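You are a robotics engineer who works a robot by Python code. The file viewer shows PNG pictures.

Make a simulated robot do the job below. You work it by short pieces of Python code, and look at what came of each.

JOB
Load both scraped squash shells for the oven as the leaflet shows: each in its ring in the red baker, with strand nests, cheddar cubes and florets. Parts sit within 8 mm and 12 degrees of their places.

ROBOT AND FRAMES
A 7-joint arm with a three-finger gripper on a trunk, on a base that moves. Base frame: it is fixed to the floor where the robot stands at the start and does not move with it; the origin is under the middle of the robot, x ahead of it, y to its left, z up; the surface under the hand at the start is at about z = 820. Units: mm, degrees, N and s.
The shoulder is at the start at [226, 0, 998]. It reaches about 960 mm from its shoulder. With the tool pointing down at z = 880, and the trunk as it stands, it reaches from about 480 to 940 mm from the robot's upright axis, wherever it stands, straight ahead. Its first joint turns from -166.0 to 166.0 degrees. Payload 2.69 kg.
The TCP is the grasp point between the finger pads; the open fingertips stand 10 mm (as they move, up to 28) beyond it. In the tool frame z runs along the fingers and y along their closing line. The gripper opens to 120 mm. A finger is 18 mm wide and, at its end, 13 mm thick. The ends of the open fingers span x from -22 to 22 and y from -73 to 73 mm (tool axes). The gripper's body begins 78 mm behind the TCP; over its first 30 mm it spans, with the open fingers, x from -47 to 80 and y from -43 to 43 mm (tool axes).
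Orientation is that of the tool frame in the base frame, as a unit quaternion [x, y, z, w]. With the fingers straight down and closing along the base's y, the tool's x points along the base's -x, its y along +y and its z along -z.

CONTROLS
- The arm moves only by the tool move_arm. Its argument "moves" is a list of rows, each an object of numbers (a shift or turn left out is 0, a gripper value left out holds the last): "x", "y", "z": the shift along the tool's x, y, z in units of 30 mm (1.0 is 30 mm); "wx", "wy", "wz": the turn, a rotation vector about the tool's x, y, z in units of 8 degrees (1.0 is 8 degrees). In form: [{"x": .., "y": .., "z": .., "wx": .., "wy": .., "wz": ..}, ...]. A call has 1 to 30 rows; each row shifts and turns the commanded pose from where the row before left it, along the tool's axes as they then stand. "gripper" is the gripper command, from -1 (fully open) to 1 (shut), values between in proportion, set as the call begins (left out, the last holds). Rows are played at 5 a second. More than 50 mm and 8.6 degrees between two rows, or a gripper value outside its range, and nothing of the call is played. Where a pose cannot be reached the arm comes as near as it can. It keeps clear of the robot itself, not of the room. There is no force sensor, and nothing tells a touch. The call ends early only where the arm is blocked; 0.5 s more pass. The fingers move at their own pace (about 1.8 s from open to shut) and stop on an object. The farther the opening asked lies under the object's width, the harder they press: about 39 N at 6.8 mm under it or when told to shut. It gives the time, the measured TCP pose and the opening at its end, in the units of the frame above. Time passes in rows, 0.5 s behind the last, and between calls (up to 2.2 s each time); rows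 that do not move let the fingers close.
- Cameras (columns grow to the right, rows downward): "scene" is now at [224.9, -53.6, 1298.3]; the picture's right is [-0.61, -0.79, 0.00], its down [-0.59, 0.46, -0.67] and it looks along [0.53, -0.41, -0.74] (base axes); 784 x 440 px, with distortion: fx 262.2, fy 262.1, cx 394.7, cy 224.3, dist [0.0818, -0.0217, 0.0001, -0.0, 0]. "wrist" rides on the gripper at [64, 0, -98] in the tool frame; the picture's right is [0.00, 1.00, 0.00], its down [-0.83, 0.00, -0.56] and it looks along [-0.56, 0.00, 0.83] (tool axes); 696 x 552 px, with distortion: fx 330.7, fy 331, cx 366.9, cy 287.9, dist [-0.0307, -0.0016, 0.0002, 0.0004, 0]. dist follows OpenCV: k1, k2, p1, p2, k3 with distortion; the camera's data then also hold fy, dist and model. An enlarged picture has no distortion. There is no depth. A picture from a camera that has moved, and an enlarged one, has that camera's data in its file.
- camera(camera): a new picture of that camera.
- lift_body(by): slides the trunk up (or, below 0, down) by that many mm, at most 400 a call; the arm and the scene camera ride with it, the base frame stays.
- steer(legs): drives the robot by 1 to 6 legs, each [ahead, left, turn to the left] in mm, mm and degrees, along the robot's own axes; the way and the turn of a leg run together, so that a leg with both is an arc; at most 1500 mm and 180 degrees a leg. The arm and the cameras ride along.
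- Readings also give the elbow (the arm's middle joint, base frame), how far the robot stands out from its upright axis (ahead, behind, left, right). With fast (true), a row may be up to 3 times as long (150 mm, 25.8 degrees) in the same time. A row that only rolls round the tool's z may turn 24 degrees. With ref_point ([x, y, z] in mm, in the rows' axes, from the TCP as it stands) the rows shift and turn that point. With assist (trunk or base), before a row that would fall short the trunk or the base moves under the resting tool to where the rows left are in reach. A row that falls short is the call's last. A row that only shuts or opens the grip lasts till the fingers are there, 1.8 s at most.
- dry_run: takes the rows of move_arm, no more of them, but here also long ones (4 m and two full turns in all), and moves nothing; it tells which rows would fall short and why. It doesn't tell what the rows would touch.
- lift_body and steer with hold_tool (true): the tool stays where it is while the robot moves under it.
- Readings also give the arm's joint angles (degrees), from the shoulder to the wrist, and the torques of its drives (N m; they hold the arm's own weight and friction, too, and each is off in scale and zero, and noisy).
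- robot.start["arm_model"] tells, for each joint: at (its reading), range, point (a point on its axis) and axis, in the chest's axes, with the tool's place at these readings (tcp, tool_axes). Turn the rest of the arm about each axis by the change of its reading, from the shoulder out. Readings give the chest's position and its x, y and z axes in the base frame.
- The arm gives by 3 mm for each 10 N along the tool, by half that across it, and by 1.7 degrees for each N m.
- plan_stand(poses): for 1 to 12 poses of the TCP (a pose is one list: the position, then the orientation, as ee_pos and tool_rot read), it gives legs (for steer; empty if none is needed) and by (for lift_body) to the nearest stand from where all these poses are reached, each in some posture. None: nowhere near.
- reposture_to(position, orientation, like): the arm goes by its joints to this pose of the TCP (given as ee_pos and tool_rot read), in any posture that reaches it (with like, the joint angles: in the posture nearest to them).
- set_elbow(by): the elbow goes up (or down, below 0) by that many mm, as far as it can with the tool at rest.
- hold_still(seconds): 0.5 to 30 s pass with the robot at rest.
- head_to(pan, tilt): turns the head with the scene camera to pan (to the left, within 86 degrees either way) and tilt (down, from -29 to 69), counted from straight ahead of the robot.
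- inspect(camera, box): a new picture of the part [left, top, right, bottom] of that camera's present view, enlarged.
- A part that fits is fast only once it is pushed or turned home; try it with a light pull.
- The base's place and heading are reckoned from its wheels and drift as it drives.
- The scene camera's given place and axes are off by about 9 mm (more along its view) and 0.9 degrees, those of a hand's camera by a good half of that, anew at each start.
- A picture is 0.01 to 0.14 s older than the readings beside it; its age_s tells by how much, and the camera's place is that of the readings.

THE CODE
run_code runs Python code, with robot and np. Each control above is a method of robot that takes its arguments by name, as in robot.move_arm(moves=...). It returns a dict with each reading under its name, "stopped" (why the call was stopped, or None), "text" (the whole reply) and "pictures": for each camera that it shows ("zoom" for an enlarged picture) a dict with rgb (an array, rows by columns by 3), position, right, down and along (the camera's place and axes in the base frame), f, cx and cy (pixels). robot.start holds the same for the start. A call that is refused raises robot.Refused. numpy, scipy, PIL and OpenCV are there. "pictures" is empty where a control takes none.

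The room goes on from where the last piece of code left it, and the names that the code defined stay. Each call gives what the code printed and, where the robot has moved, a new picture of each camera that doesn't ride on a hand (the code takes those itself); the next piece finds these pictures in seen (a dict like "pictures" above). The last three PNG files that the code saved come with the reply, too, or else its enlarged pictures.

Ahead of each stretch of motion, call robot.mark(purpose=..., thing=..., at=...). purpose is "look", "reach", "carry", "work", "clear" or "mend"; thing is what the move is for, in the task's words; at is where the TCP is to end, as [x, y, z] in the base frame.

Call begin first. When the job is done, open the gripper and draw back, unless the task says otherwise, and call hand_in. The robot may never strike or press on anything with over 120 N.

Request:
begin()

```text
The code runs in /workdir/runs/start0.
t: 0.0
ee_pos: [251.2, -327.9, 1079.0]
tool_rot: [0.0, 1.0, 0.0, -0.001]
grip_width: 120.0
joint angles: [19.4, 114.6, 52.4, 112.8, 50.2, 110.5, 31.9]
joint torques: [-0.63, 11.9, -5.6, -5.9, -0.05, 0.07, 0.01]
elbow: [516.9, -133.6, 1169.3]
trunk travel left (down, up): [-575.0, 38.0]
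robot x, y, heading: [-2.5, -2.0, -0.1]
stands out: [587.0, 306.0, 306.0, 410.0]
chest position: [125.4, 0.3, 998.5]
chest axes: [[1.0, 0.0, 0.0], [0.0, 1.0, 0.0], [0.0, 0.0, 1.0]]
head pan, tilt: [-37.9, 48.1]
at 0 s; pictures: scene
```

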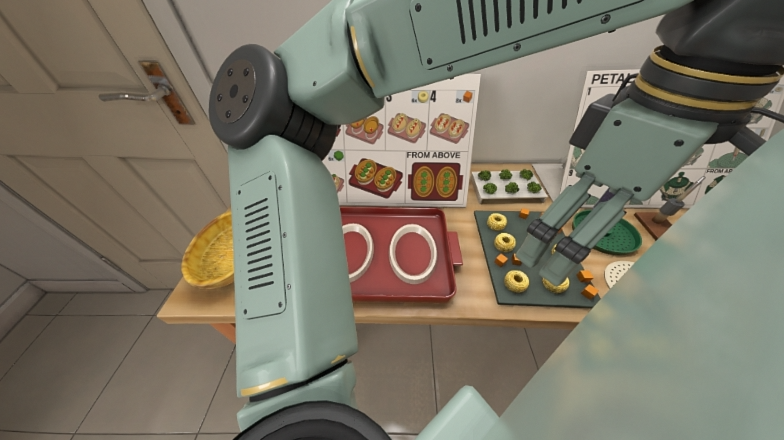

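```python
print(robot.start.keys())
print(robot.start['arm_model'])
from PIL import Image
def save(p,name):
    Image.fromarray(p['rgb']).save(name)
r=robot.inspect(camera='scene',box=[320,70,500,215]); save(r['pictures']['zoom'],'a.png')
print({k:v for k,v in r['pictures']['zoom'].items() if k!='rgb'})
r=robot.camera(camera='wrist'); save(r['pictures']['wrist'],'b.png')
print({k:v for k,v in r['pictures']['wrist'].items() if k!='rgb'})
r=robot.inspect(camera='scene',box=[450,140,660,320]); save(r['pictures']['zoom'],'c.png')
print(r['text'])
```

```text
dict_keys(['stopped', 'text', 't', 'ee_pos', 'tool_rot', 'grip_width', 'joint angles', 'joint torques', 'elbow', 'trunk travel left (down, up)', 'robot x, y, heading', 'stands out', 'chest position', 'chest axes', 'head pan, tilt', 'pictures', 'arm_model'])
{'at': [19.38, 114.64, 52.39, 112.77, 50.24, 110.5, 31.86], 'range': [[-164.0, 164.0], [-66.0, 124.0], [-147.0, 147.0], [2.0, 147.0], [-164.0, 164.0], [-115.0, 115.0], [-172.0, 172.0]], 'point': [[100.0, 0.0, 100.0], [100.0, 0.0, 0.0], [192.6, -32.6, 45.0], [390.9, -132.0, 169.6], [320.3, -207.8, 231.1], [125.6, -328.8, 316.9], [125.6, -328.8, 246.9]], 'axis': [[0.0, 0.0, -1.0], [-0.3318, -0.9433, 0.0], [0.8575, -0.3016, 0.4169], [0.109, -0.6853, -0.72], [-0.7955, -0.4945, 0.3502], [0.5279, -0.8493, 0.0], [0.0001, 0.0, -1.0]], 'slides': [False, False, False, False, False, False, False], 'tcp': [125.6, -328.8, 81.5], 'tool_axes': [[-1.0, 0.0, -0.0001], [0.0, 1.0, 0.0], [0.0001, 0.0, -1.0]]}
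{'position': array([ 224.9,  -53.6, 1298.3]), 'right': array([-0.6145, -0.7889,  0.    ]), 'down': array([-0.5869,  0.4571, -0.6683]), 'along': array([ 0.5272, -0.4107, -0.7439]), 'f': 822.2, 'cx': 345.2, 'cy': 472.2, 'age_s': 0.045}
{'position': array([ 186. , -328.7, 1176.6]), 'right': array([-4.7e-03,  1.0e+00, -9.0e-04]), 'down': array([0.8316, 0.0044, 0.5554]), 'along': array([ 0.5554,  0.0019, -0.8316]), 'f': 330.7, 'cx': 366.9, 'cy': 287.9, 'fy': 331.0, 'dist': array([-0.0307, -0.0016,  0.0002,  0.0004,  0.    ]), 'model': 'radial', 'age_s': 0.038}
2.49 times; it has an f, cx and cy of its own
at 0 s; pictures: a.png, b.png, c.png
```

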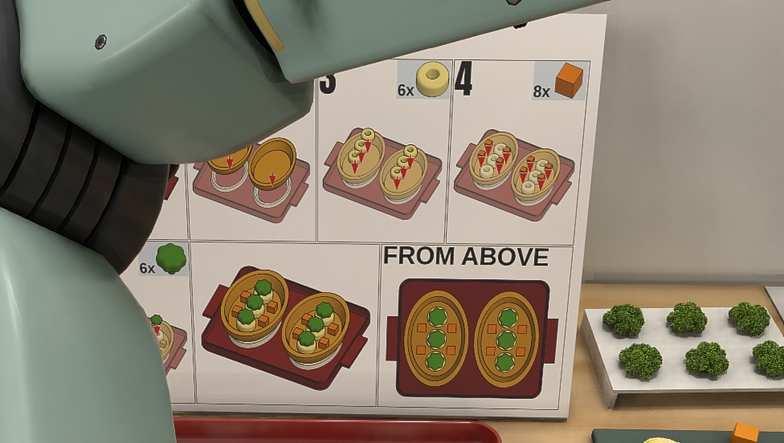

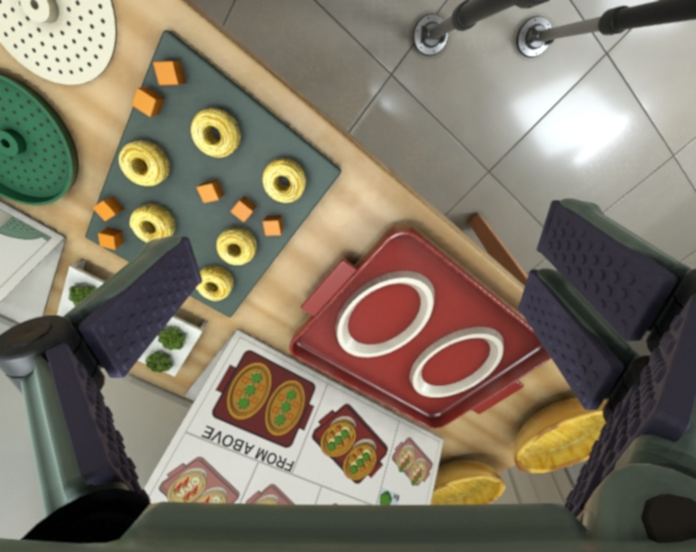

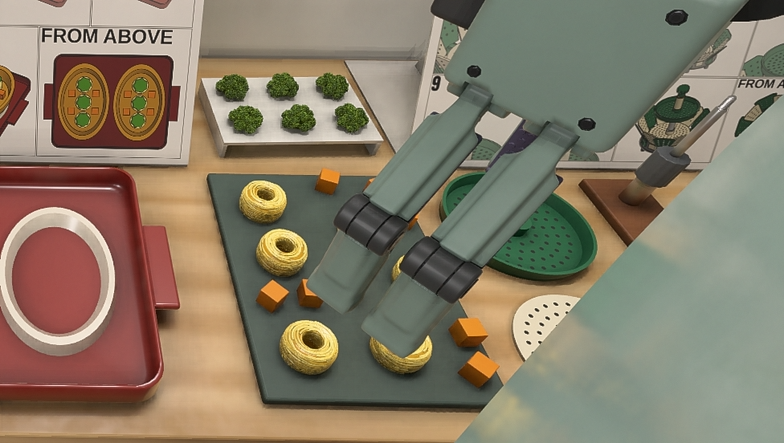

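```python
r=robot.inspect(camera='scene',box=[400,148,475,208]); save(r['pictures']['zoom'],'a.png'); print(r['text'])
r=robot.inspect(camera='scene',box=[335,148,410,208]); save(r['pictures']['zoom'],'b.png')
r=robot.inspect(camera='wrist',box=[150,320,450,520]); Image.fromarray(r['pictures']['zoom']['rgb'][::-1,::-1]).save('c.png')
```

```text
7.43 times; it has an f, cx and cy of its own
at 0 s; pictures: a.png, b.png, c.png
```

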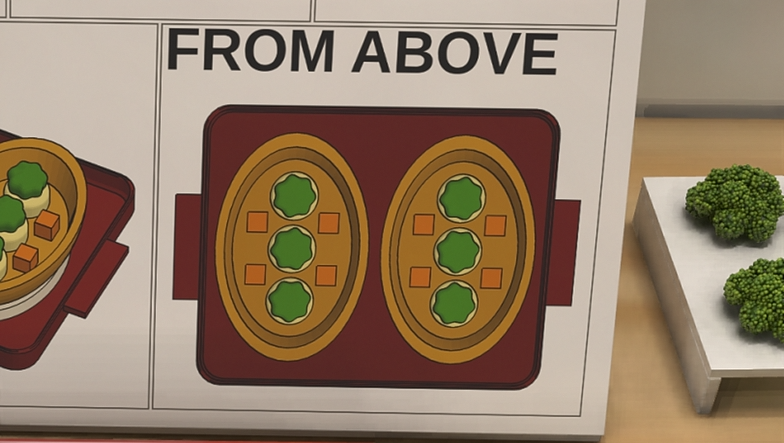

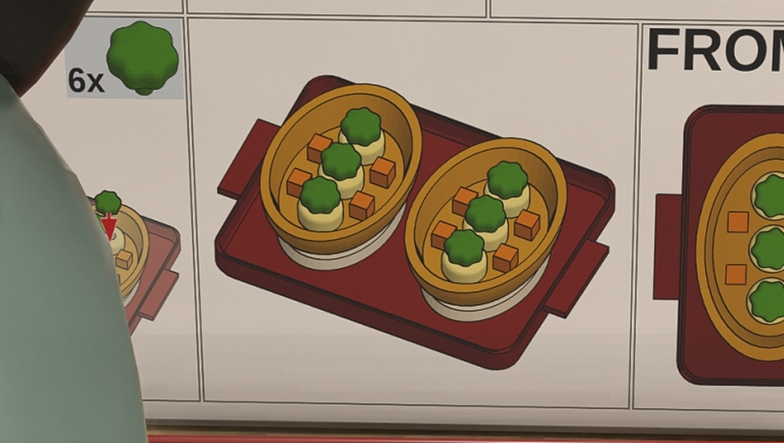

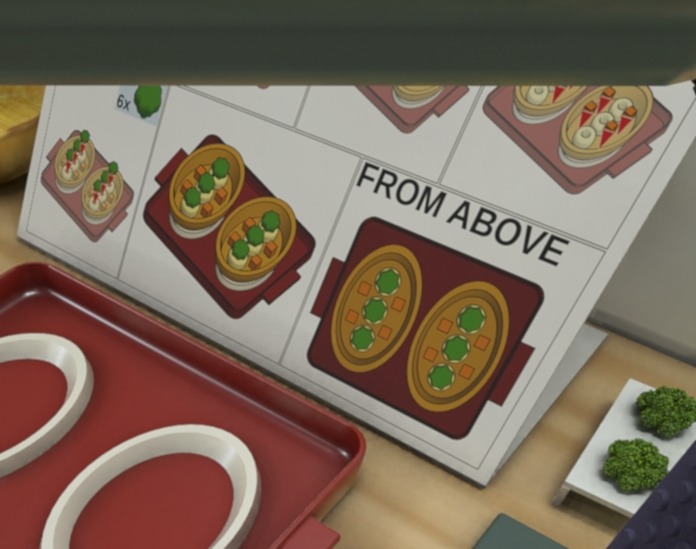

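```python
import cv2
from scipy.spatial.transform import Rotation as R
np.set_printoptions(precision=1,suppress=True,linewidth=160)
def K(p): return np.array([[p['f'],0,p['cx']],[0,p.get('fy',p['f']),p['cy']],[0,0,1.]])
def D(p): return np.array(p.get('dist',np.zeros(5)),float)
def RM(p): 
    M=np.array([p['right'],p['down'],p['along']],float)
    u,s,vt=np.linalg.svd(M); return u@vt
def proj(p,P):
    P=np.atleast_2d(np.array(P,float)); c=(P-p['position'])@RM(p).T
    x=c[:,0]/c[:,2];y=c[:,1]/c[:,2];k=D(p);r2=x*x+y*y
    rad=1+k[0]*r2+k[1]*r2**2+k[4]*r2**3
    xd=x*rad+2*k[2]*x*y+k[3]*(r2+2*x*x); yd=y*rad+k[2]*(r2+2*y*y)+2*k[3]*x*y
    o=np.c_[p['f']*xd+p['cx'],p.get('fy',p['f'])*yd+p['cy']]
    o[(c[:,2]<=0)|(r2>3.2)]=-1000
    return o
def ray(p,uv):
    uv=np.atleast_2d(np.array(uv,float))
    n=cv2.undistortPointsIter(uv.reshape(-1,1,2),K(p),D(p),None,None,(cv2.TERM_CRITERIA_COUNT,50,0)).reshape(-1,2)
    d=np.c_[n,np.ones(len(n))]@RM(p); return d/np.linalg.norm(d,axis=1)[:,None]
def hit(p,uv,z):
    d=ray(p,uv); t=(z-p['position'][2])/d[:,2]; return p['position']+d*t[:,None]
def tri(obs):
    A=np.zeros((3,3));b=np.zeros(3)
    for p,uv in obs:
        d=ray(p,uv)[0];M=np.eye(3)-np.outer(d,d);A+=M;b+=M@p['position']
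    X=np.linalg.solve(A,b)
    return X,[np.linalg.norm(np.cross(X-p['position'],ray(p,uv)[0])) for p,uv in obs]
S0=robot.camera(camera='scene')['pictures']['scene']; W0=robot.camera(camera='wrist')['pictures']['wrist']
print({k:v for k,v in S0.items() if k!='rgb'})
print(hit(S0,[[158,319],[350,321],[580,322]],820))
print(hit(W0,[[188,0],[350,135],[525,288]],820))
for a,b in [((475,211),(231,316)),((497,303),(340,170)),((497,221),(214,283)),((504,242),(236,246)),((516,280),(284,180)),((524,213),(110,238)),((590,290),(169,72)),((585,276),(147,102))]:
    print(tri([(S0,a),(W0,b)]))
```

```text
{'position': array([ 224.9,  -53.6, 1298.3]), 'right': array([-0.6, -0.8,  0. ]), 'down': array([-0.6,  0.5, -0.7]), 'along': array([ 0.5, -0.4, -0.7]), 'f': 262.2, 'cx': 394.7, 'cy': 224.3, 'fy': 262.1, 'dist': array([ 0.1, -0. ,  0. , -0. ,  0. ]), 'model': 'radial', 'age_s': 0.045}
[[ 643.9  153.7  820. ]
 [ 426.8 -107.5  820. ]
 [ 176.1 -434.4  820. ]]
[[ 134.2 -479.7  820. ]
 [ 241.2 -345.6  820. ]
 [ 423.2 -121.6  820. ]]
(array([ 483.3, -523.2,  804.2]), [np.float64(1.0443445697844222), np.float64(1.0443445697845652)])
(array([ 284.4, -359.5,  798.4]), [np.float64(3.586556352843785), np.float64(3.5865563528437554)])
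(array([ 421.5, -529.2,  813.3]), [np.float64(0.4148925617311095), np.float64(0.41489256173114475)])
(array([ 370.6, -490.9,  808.6]), [np.float64(0.485806196989789), np.float64(0.4858061969897972)])
(array([ 290.3, -419.2,  816.7]), [np.float64(3.411557716435374), np.float64(3.4115577164353312)])
(array([ 461.6, -826.8,  609.3]), [np.float64(8.75463738688646), np.float64(8.754637386886376)])
(array([ 191. , -514.6,  815.3]), [np.float64(4.9005398937962035), np.float64(4.9005398937962035)])
(array([ 214.2, -552.4,  801.3]), [np.float64(2.573891874656375), np.float64(2.57389187465641)])
at 0 s; pictures: none, as the robot has not moved
```

```python
TH=np.radians(-38.3)
EV=np.array([np.cos(TH),np.sin(TH),0]); EU=np.array([np.sin(TH),-np.cos(TH),0]); EZ=np.array([0,0,1.])
def B(u,v,z): return u*EU+v*EV+z*EZ
def T(P): 
    P=np.array(P,float); return np.stack([P@EU,P@EV,P@EZ],-1)
def rect(p,u0,u1,v0,v1,z,s=1.0,grid=50):
    us=np.arange(u0,u1,1/s); vs=np.arange(v1,v0,-1/s)
    U,V=np.meshgrid(us,vs); P=U.reshape(-1,1)*EU+V.reshape(-1,1)*EV+z*EZ
    uv=proj(p,P).astype(np.float32)
    im=cv2.remap(p['rgb'],uv[:,0].reshape(U.shape),uv[:,1].reshape(U.shape),cv2.INTER_CUBIC).copy()
    if grid:
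        ov=im.copy()
        for u in np.arange(np.ceil(u0/grid)*grid,u1,grid):
            x=int(round((u-u0)*s)); cv2.line(ov,(x,0),(x,im.shape[0]),(0,255,255),1)
        for v in np.arange(np.ceil(v0/grid)*grid,v1,grid):
            y=int(round((v1-v)*s)); cv2.line(ov,(0,y),(im.shape[1],y),(0,255,255),1)
        im=cv2.addWeighted(ov,0.35,im,0.65,0)
        for u in np.arange(np.ceil(u0/grid)*grid,u1,grid):
            x=int(round((u-u0)*s)); cv2.putText(im,'%d'%u,(x+2,12),0,0.4,(0,255,255),1)
        for v in np.arange(np.ceil(v0/grid)*grid,v1,grid):
            y=int(round((v1-v)*s)); cv2.putText(im,'%d'%v,(2,y-2),0,0.4,(0,255,255),1)
    return im
def sv(im,n): Image.fromarray(im).save(n)
sv(rect(S0,-600,500,350,850,815,1.2),'a.png'); sv(rect(W0,-600,500,350,850,815,1.2),'b.png')
r=robot.inspect(camera='wrist',box=[410,370,630,520]); save(r['pictures']['zoom'],'c.png')
print(T(S0['position']),T(W0['position']),T([226,0,998]),T(robot.start['ee_pos']))
```

```text
[ -97.3  209.7 1298.3] [ 142.7  349.7 1176.6] [-140.1  177.4  998. ] [ 101.6  400.4 1079. ]
at 0 s; pictures: a.png, b.png, c.png
```

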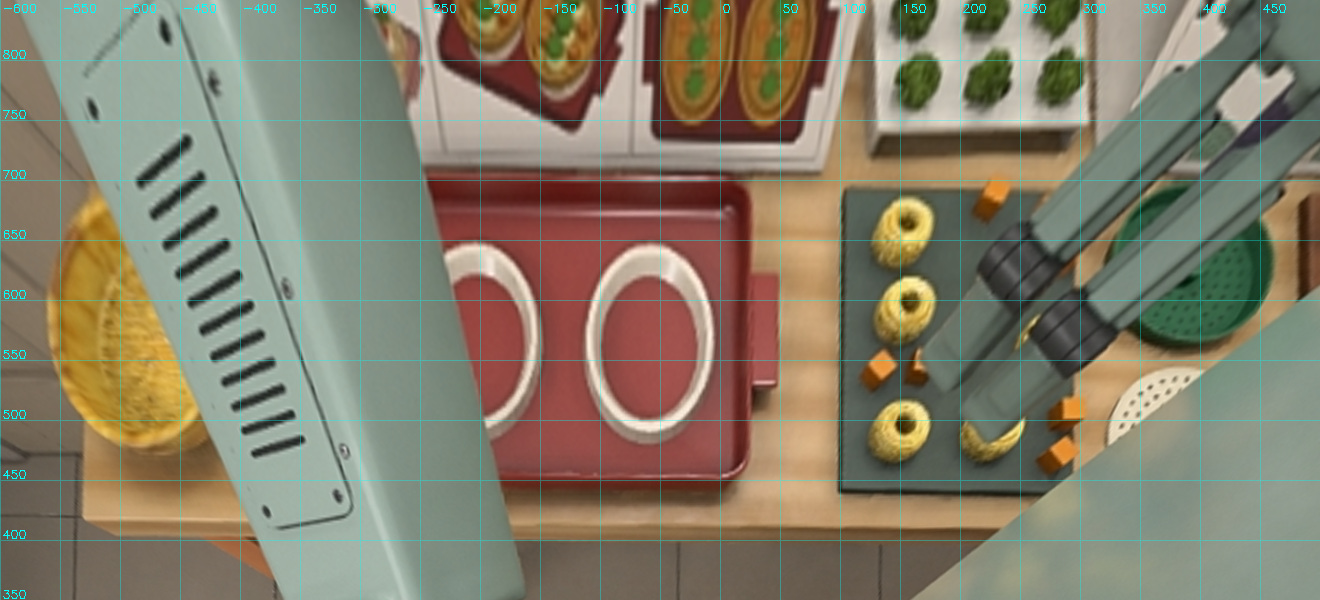

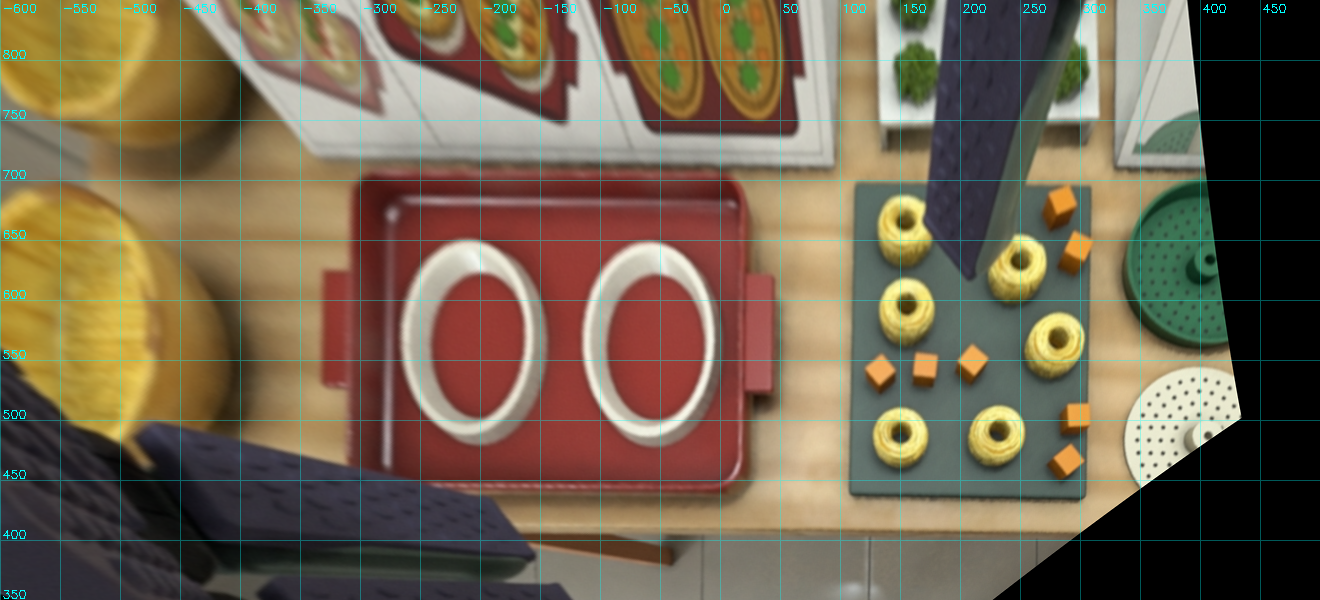

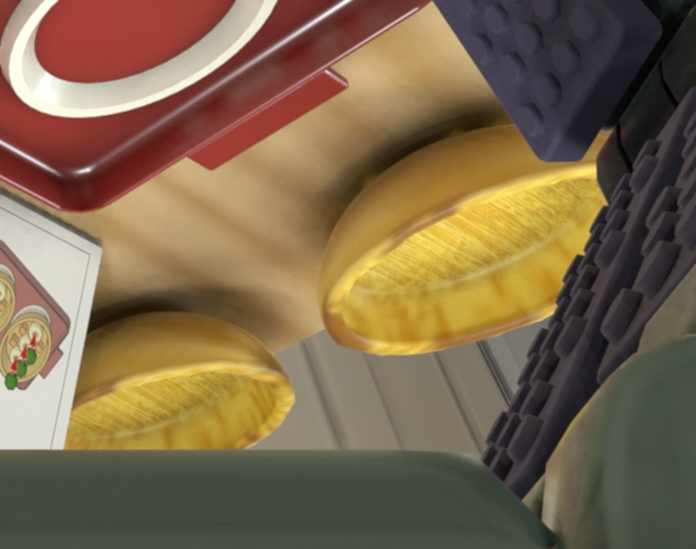

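```python
import time,pickle
def mosaic(cam,n=3,box=None):
    W,H=(696,552) if cam=='wrist' else (784,440)
    if box is None: box=[0,0,W,H]
    w=W/n;h=H/n
    nx=max(1,int(np.ceil((box[2]-box[0])/(w*0.88)-1e-6)));ny=max(1,int(np.ceil((box[3]-box[1])/(h*0.88)-1e-6)))
    tiles=[]
    for y in (np.linspace(box[1],box[3]-h,ny) if ny>1 else [min(max((box[1]+box[3]-h)/2,0),H-h)]):
        for x in (np.linspace(box[0],box[2]-w,nx) if nx>1 else [min(max((box[0]+box[2]-w)/2,0),W-w)]):
            tiles.append(robot.inspect(camera=cam,box=[int(x),int(y),int(x+w),int(y+h)])['pictures']['zoom'])
    f=(330.7 if cam=='wrist' else 262.2)*n
    ex=np.array([[-t['cx']/t['f'],-t['cy']/t['f'],(t['rgb'].shape[1]-1-t['cx'])/t['f'],(t['rgb'].shape[0]-1-t['cy'])/t['f']] for t in tiles])
    x0,y0=ex[:,0].min(),ex[:,1].min(); x1,y1=ex[:,2].max(),ex[:,3].max()
    Wm,Hm=int((x1-x0)*f),int((y1-y0)*f); cx,cy=-x0*f,-y0*f
    acc=np.zeros((Hm,Wm,3),np.float32);ws=np.zeros((Hm,Wm),np.float32)
    for t in tiles:
        s=f/t['f'];M=np.array([[s,0,cx-s*t['cx']],[0,s,cy-s*t['cy']]])
        hh,ww=t['rgb'].shape[:2]
        wt=np.minimum.outer(np.minimum(np.arange(hh),np.arange(hh)[::-1]),np.minimum(np.arange(ww),np.arange(ww)[::-1])).clip(0,20).astype(np.float32)
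        a=cv2.warpAffine(t['rgb'],M,(Wm,Hm),flags=cv2.INTER_CUBIC).astype(np.float32);b=cv2.warpAffine(wt,M,(Wm,Hm))
        acc+=a*b[...,None];ws+=b
    out={k:tiles[0][k] for k in('position','right','down','along')}
    out.update(rgb=(acc/np.maximum(ws,1e-6)[...,None]).clip(0,255).astype(np.uint8),f=f,cx=cx,cy=cy,cam=cam)
    return out
V={}
t=time.time(); V['w0']=mosaic('wrist',3); print(time.time()-t,V['w0']['rgb'].shape)
V['s0']=mosaic('scene',4,[150,60,660,330]); print(time.time()-t,V['s0']['rgb'].shape)
V['s0L']=mosaic('scene',6,[330,75,480,210])
sv(V['w0']['rgb'],'a.png'); sv(V['s0']['rgb'],'b.png'); sv(V['s0L']['rgb'],'c.png')

ST=dict(robot.start)
def upd(r):
    for k in r:
        if k!='pictures': ST[k]=r[k]
    return r
def pose(): return np.array(ST['ee_pos'],float),R.from_quat(ST['tool_rot'])
def Rdown(yaw=0,tx=0,ty=0):
    # yaw 0: tool x along -v (camera on the robot's side), y along -u ; yaw to the left (ccw from above); tx,ty tilts about tool x,y
    M=np.array([-EV,-EU,-EZ]).T
    return R.from_euler('z',yaw,degrees=True)*R.from_matrix(M)*R.from_rotvec(np.radians([tx,ty,0]))
def plan(wps,start=None,vmax=42,wmax=8,blend=40,acc=2.0,endslow=None):
    p0,r0=start if start is not None else pose()
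    P=[p0]+[np.array(w[0],float) for w in wps]; Q=[r0]+[w[1] for w in wps]
    def seg(i,t): return P[i]+(P[i+1]-P[i])*t, Q[i]*R.from_rotvec((Q[i].inv()*Q[i+1]).as_rotvec()*t)
    def mix(a,b,t): return a[0]+(b[0]-a[0])*t, a[1]*R.from_rotvec((a[1].inv()*b[1]).as_rotvec()*t)
    n=len(P)-1;L=[max(np.linalg.norm(P[i+1]-P[i]),1e-6) for i in range(n)]
    bl=[0]+[(wps[i][2] if len(wps[i])>2 else blend) for i in range(n-1)]+[0]
    pts=[]
    for i in range(n):
        a=min(bl[i]/L[i],0.5) if i>0 else 0; b=1-(min(bl[i+1]/L[i],0.5) if i<n-1 else 0)
        pts+=[seg(i,t) for t in np.linspace(a,b,40)]
        if i<n-1:
            A=seg(i,b);C=seg(i+1,min(bl[i+1]/L[i+1],0.5));Bm=(P[i+1],Q[i+1])
            pts+=[mix(mix(A,Bm,t),mix(Bm,C,t),t) for t in np.linspace(0,1,20)[1:-1]]
    c=[0]
    for a,b in zip(pts[:-1],pts[1:]):
        w=np.degrees((a[1].inv()*b[1]).as_rotvec())
        c.append(c[-1]+max(np.linalg.norm(b[0]-a[0])/vmax,np.linalg.norm(w)/wmax)+1e-9)
    c=np.array(c);tot=c[-1]
    es=acc if endslow is None else endslow
    N=max(2,int(np.ceil(tot)))
    while True:
        k=np.arange(N)+0.5; w=np.minimum(1,np.minimum((k+0.3)/acc,(N-k+0.3)/es))
        if w.sum()>=tot: break
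        N+=1
    s=np.cumsum(w)/w.sum()*tot
    rows=[];prev=(p0,r0);poses=[]
    for x in s:
        j=min(np.searchsorted(c,x),len(c)-1);j=max(j,1)
        cur=mix(pts[j-1],pts[j],min(1,(x-c[j-1])/(c[j]-c[j-1])))
        d=prev[1].inv().apply(cur[0]-prev[0])/30; w=np.degrees((prev[1].inv()*cur[1]).as_rotvec())/8
        rows.append(dict(x=float(d[0]),y=float(d[1]),z=float(d[2]),wx=float(w[0]),wy=float(w[1]),wz=float(w[2])));prev=cur;poses.append(cur)
    return rows
def gcmd(w): return float(np.clip(1-w/60.,-1,1))
def report(tgt=None):
    p,r=pose(); s='t %.1f uvz %s grip %.1f stopped %s'%(ST['t'],T(p),ST['grip_width'],ST['stopped'])
    if tgt is not None: s+=' err %s rot err %s'%(T(p-tgt[0]),np.round(np.degrees((tgt[1].inv()*r).as_rotvec()),2).tolist())
    print(s); print('  joints',ST['joint angles'],'elbow',T(ST['elbow']),'torq',ST['joint torques'])
rows=plan([(B(-150,450,1079),Rdown(0))]); print(len(rows)); print(robot.dry_run(moves=rows)['text'])
```

```text
10.65000581741333 (1798, 2264, 3)
15.534153938293457 (1063, 1969, 3)
8
every row is in reach
at 0 s; pictures: scene, b.png, c.png
```

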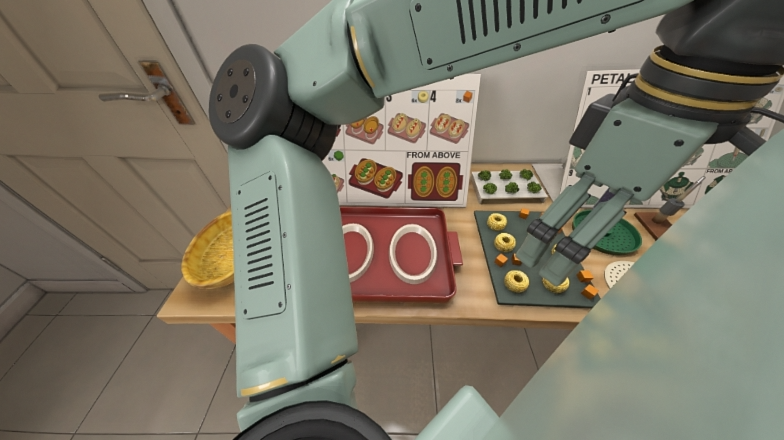

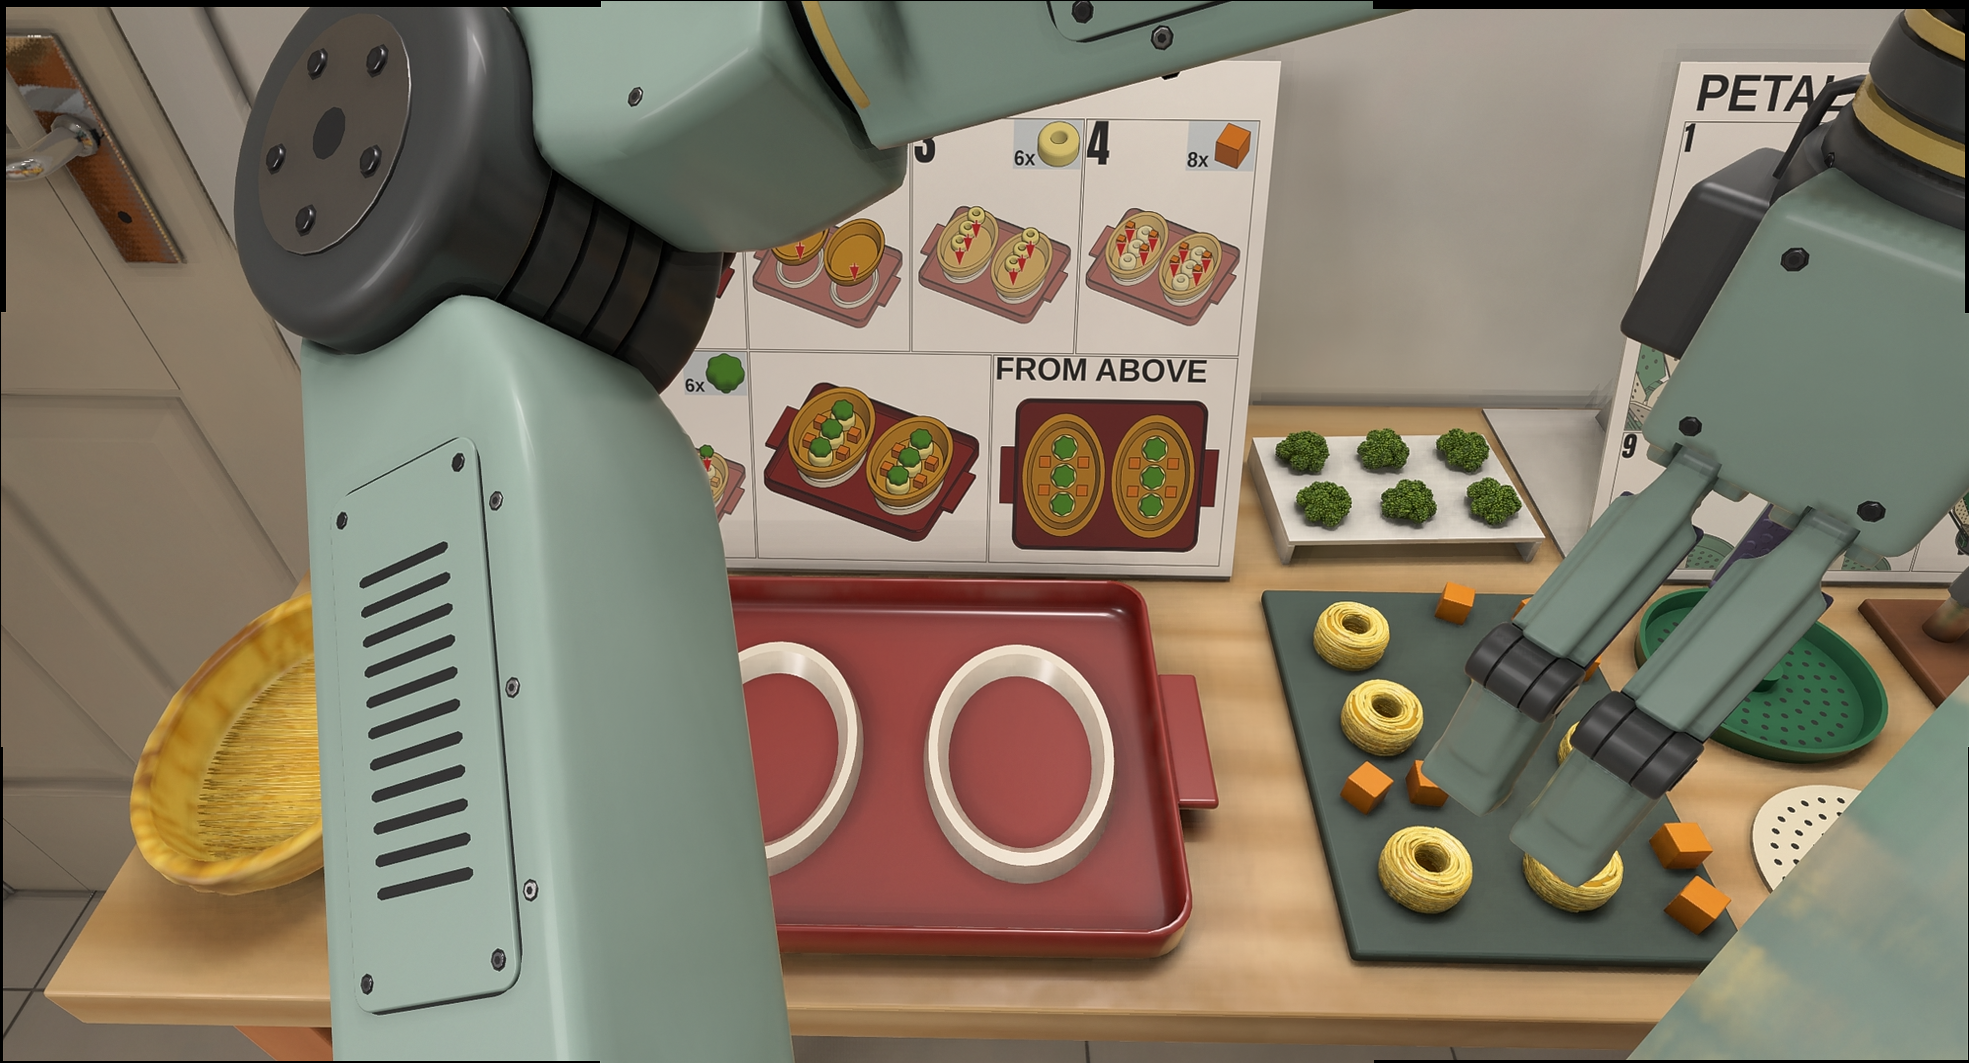

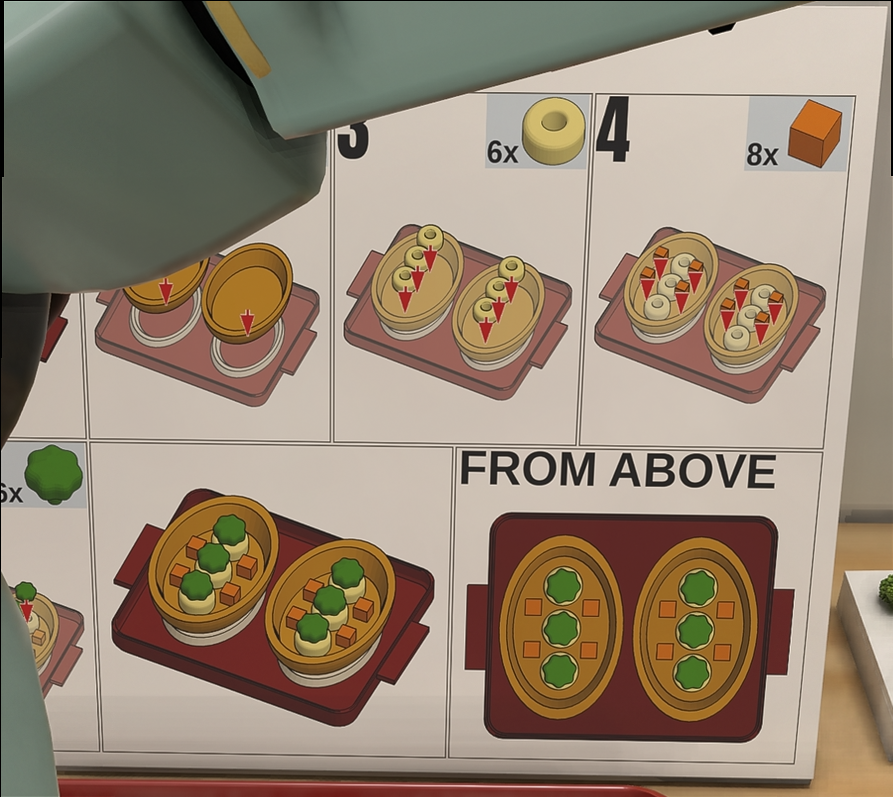

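```python
def go(wps,grip=None,check=True,start=None,**kw):
    rows=plan(wps,start=start,**kw)
    assert len(rows)<=30,len(rows)
    if check:
        t=robot.dry_run(moves=rows)['text']
        if 'every row is in reach' not in t:
            print('DRY:',t); raise RuntimeError('not in reach')
    a=dict(moves=rows)
    if grip is not None: a['gripper']=gcmd(grip)
    r=upd(robot.move_arm(**a)); report(wps[-1]); return r
tg=B(-170,450,1060)
robot.mark(purpose='reach',thing='near squash shell (pictures of the baker on the way)',at=tg.tolist())
r=go([(tg,Rdown(0))]); print(r['text'])
V['w1']=mosaic('wrist',3); sv(V['w1']['rgb'],'a.png')
```

```text
t 2.0 uvz [-168.9  451.1 1059.3] grip 120.0 stopped None err [ 1.1  1.1 -0.7] rot err [0.11, -0.04, 0.13]
  joints [-37.4, 110.2, 46.3, 123.0, 46.5, 110.8, 116.2] elbow [-451.3  283.6 1145.5] torq [0.01, 11.62, -4.94, -6.18, 0.01, 0.17, 0.0]
t: 2.0
ee_pos: [458.7, -147.1, 1059.3]
tool_rot: [0.329, 0.944, -0.001, 0.0]
grip_width: 120.0
joint angles: [-37.4, 110.2, 46.3, 123.0, 46.5, 110.8, 116.2]
joint torques: [0.01, 11.62, -4.94, -6.18, 0.01, 0.17, 0.0]
elbow: [502.3, 178.4, 1145.5]
joints allow a turn about the tool's z of: [60.0, -300.0]
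trunk travel left (down, up): [-575.0, 38.0]
robot x, y, heading: [-2.5, -2.0, -0.1]
stands out: [576.0, 306.0, 306.0, 306.0]
chest position: [125.4, 0.3, 998.5]
chest axes: [[1.0, -0.0001, 0.0001], [0.0001, 1.0, 0.0], [-0.0001, 0.0, 1.0]]
head pan, tilt: [-37.9, 48.1]
at 2 s; pictures: scene
```

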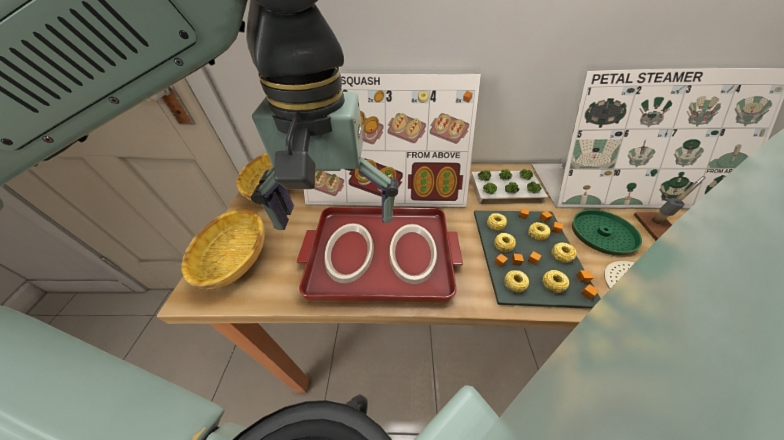

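```python
V['s1']=mosaic('scene',4,[150,60,660,330])
sv(V['w1']['rgb'][::-1,::-1],'a.png'); sv(V['s1']['rgb'],'b.png')
```

```text
at 2 s; pictures: b.png
```

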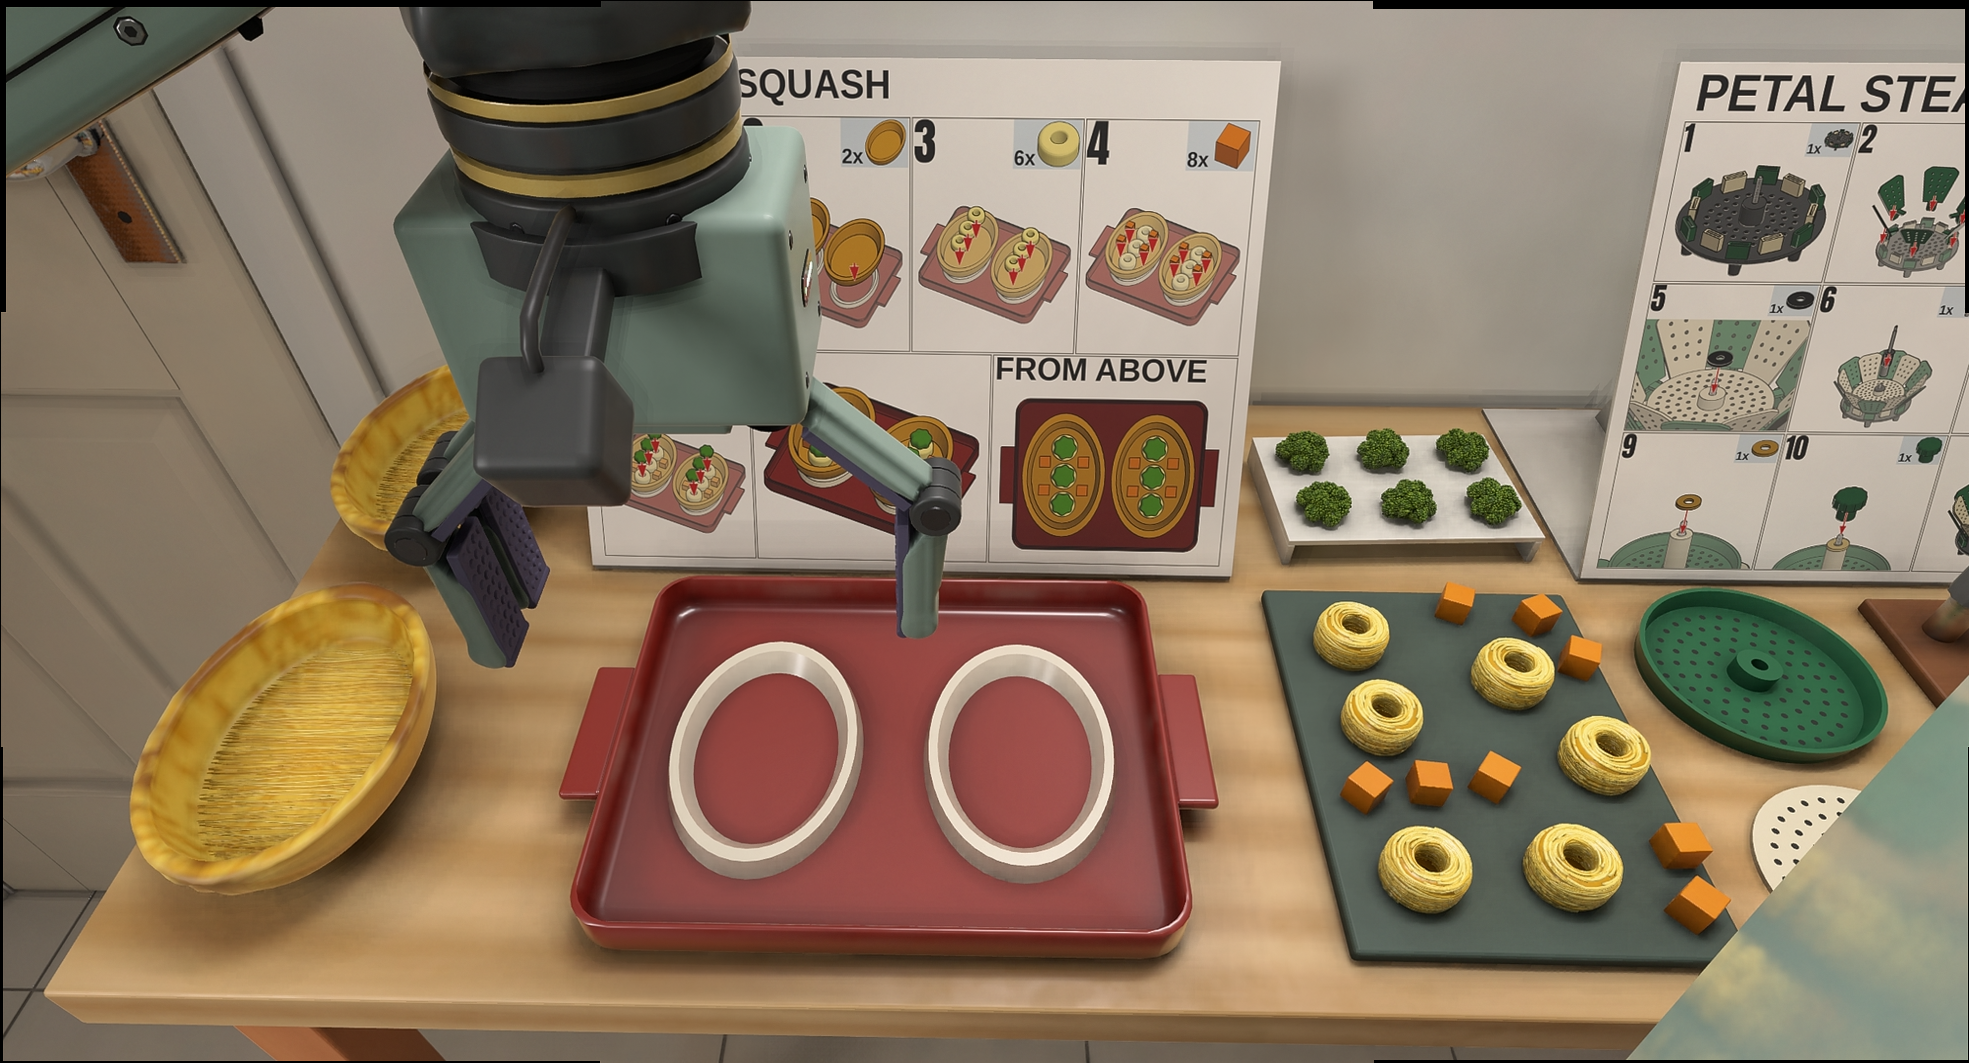

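View /workdir/runs/start0/a.png

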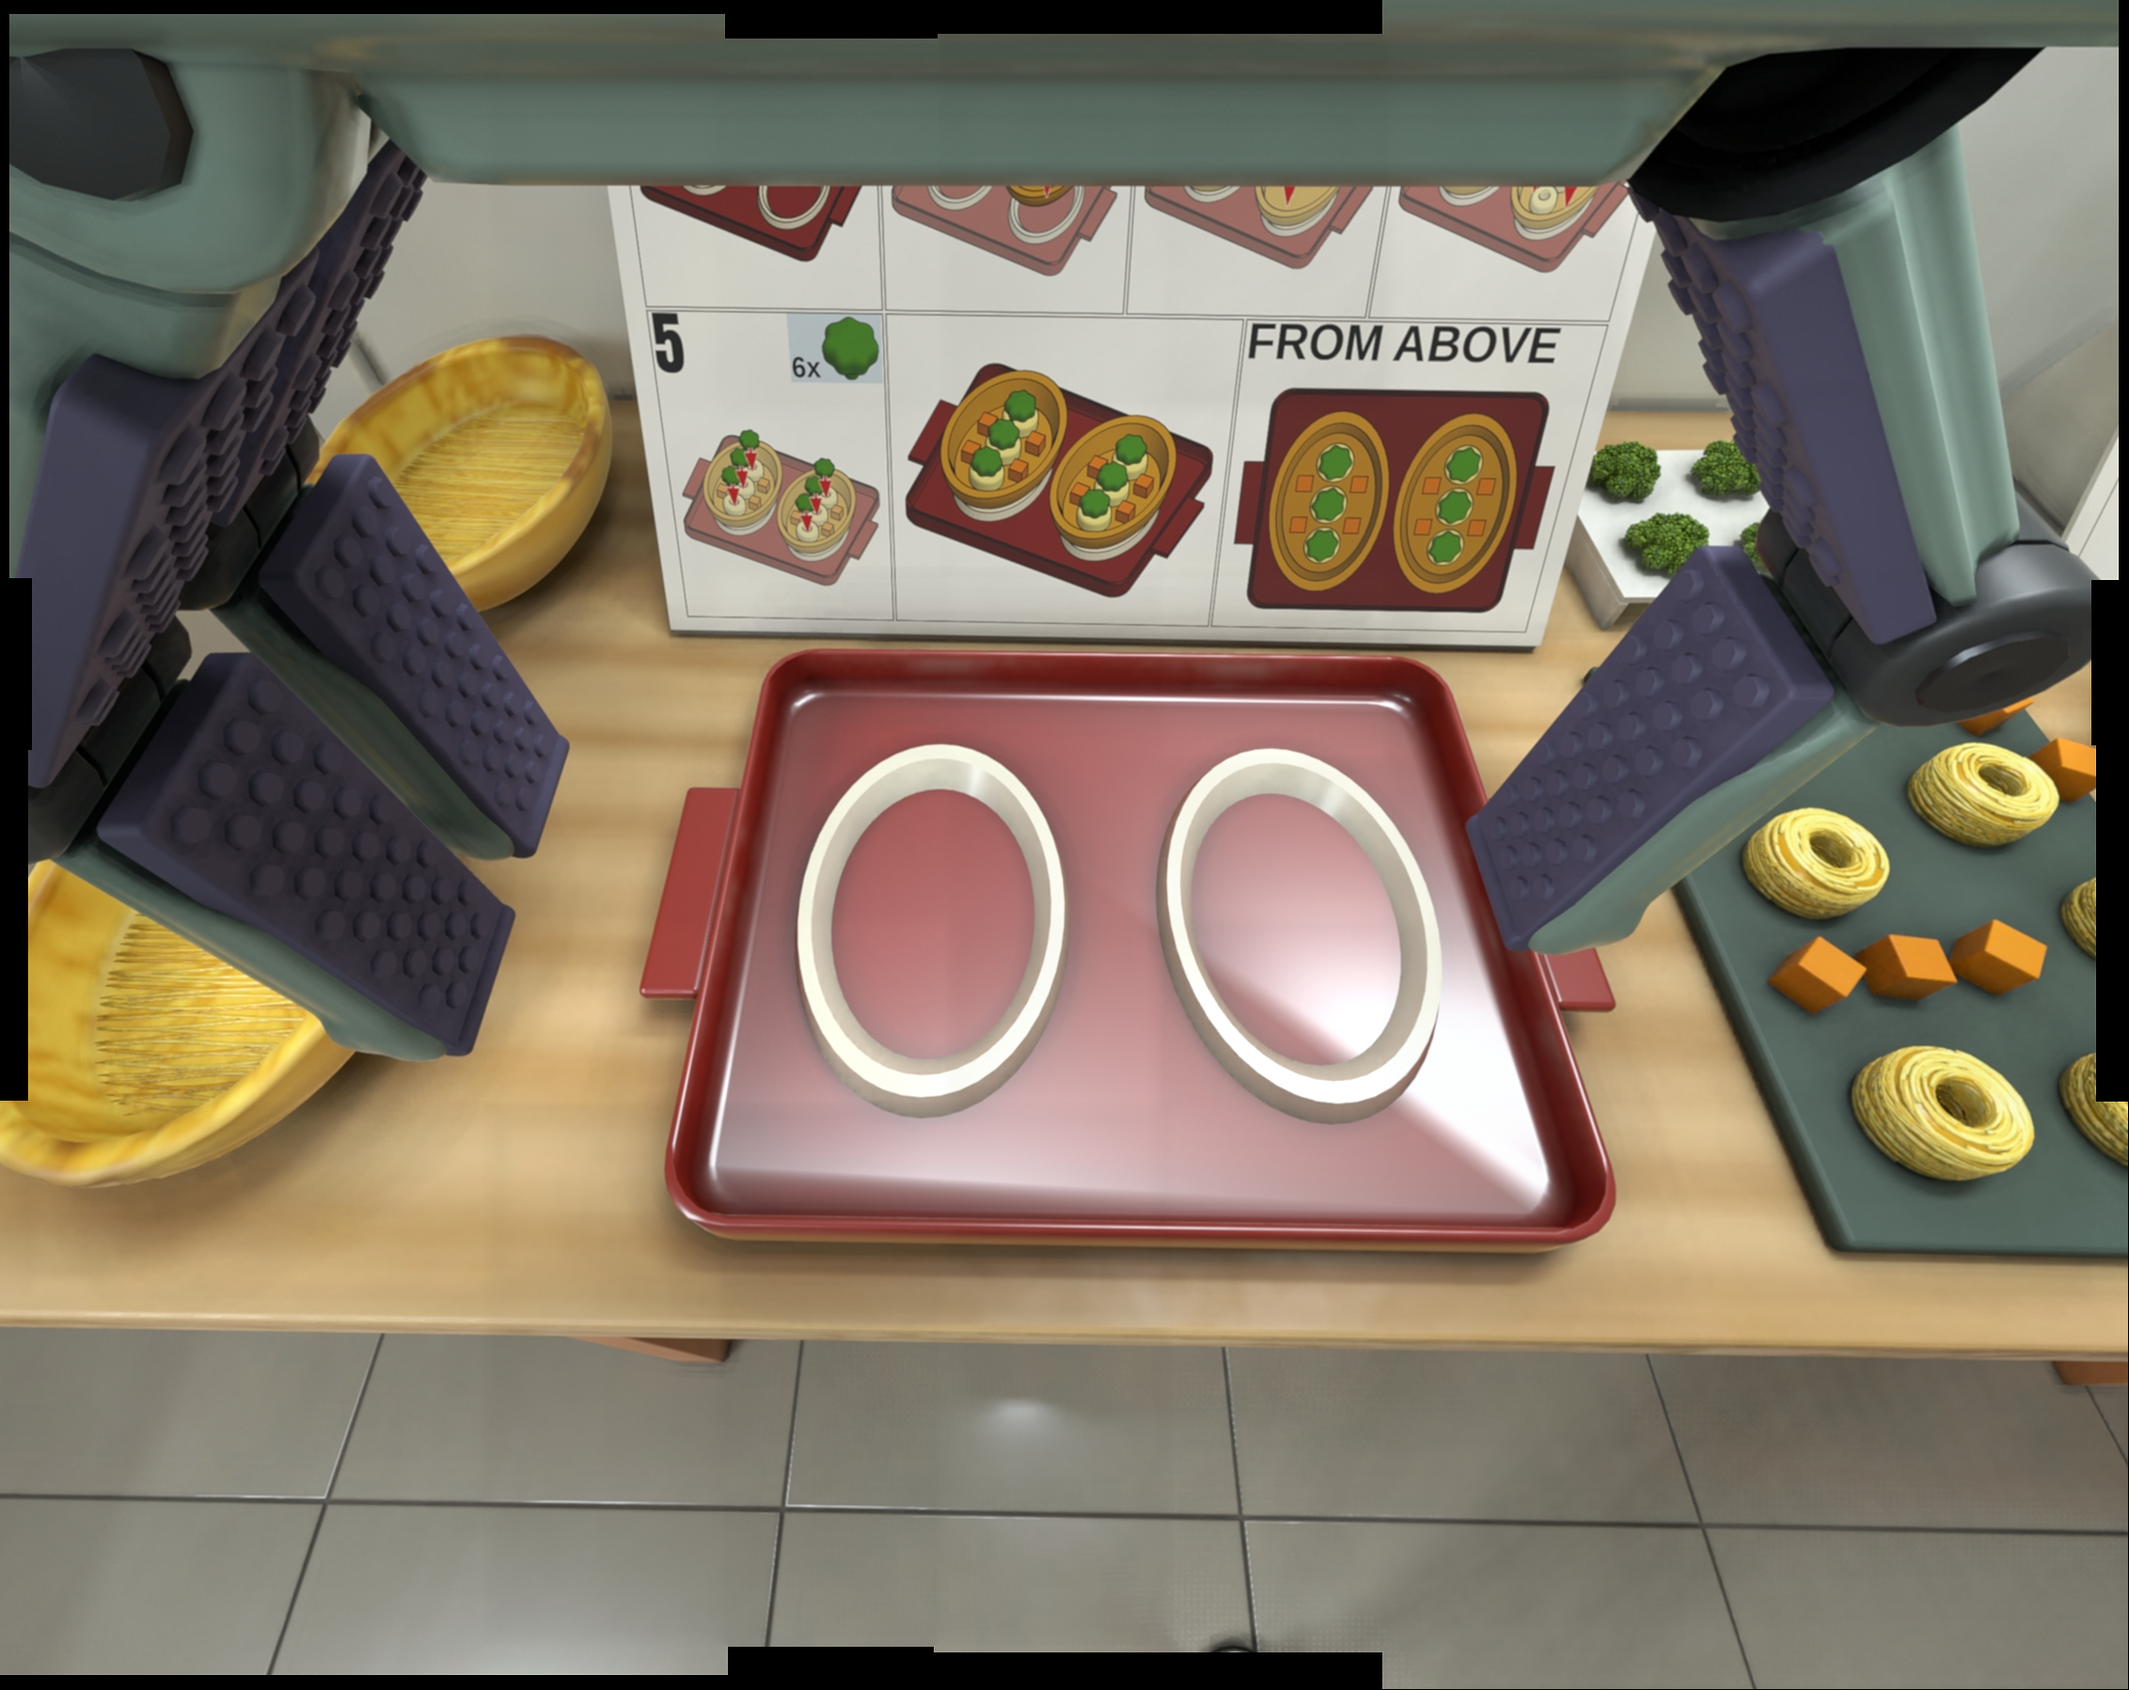

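```python
def w1px(x,y): # from displayed rotated picture
    s=2264/2156; return (2263-(x*s),1797-(y*s))
for a,b in [((1232,575),(1562,653)),((593,565),(679,637)),((994,355),(1263,324)),((1237,357),(1629,329)),((560,796),(648,1006)),((1218,804),(1636,1020)),((1352,958),(1860,1265)),((1368,762),(1843,949)),((1492,751),(2021,932))]:
    X,e=tri([(V['s1'],a),(V['w1'],w1px(*b))]); print(T(X),np.round(e,1))
sv(V['w0']['rgb'],'w0.png')
def rectp(p,O,ex,ey,w,h,s):
    xs=np.arange(0,w,1/s); ys=np.arange(0,h,1/s); X,Y=np.meshgrid(xs,ys)
    P=O+X.reshape(-1,1)*ex+Y.reshape(-1,1)*ey
    uv=proj(p,P).astype(np.float32); mx=uv[:,0].reshape(X.shape);my=uv[:,1].reshape(X.shape)
    return cv2.remap(p['rgb'],mx,my,cv2.INTER_CUBIC),mx,my
```

```text
[ 76.7 680.8 845.9] [3.5 3.5]
[-407.8  867.3  668.4] [1.1 1.1]
[-75.  734.9 965.7] [2.6 2.6]
[ 65.7 739.9 961.7] [2.5 2.5]
[-304.8  522.3  828.6] [1.1 1.1]
[ 37.1 503.3 858.7] [3.3 3.3]
[ 92.4 432.4 837.2] [3.3 3.3]
[117.7 528.8 860. ] [3.4 3.4]
[183.1 535.5 860.5] [3.1 3.1]
at 2 s; pictures: none, as the robot has not moved
```

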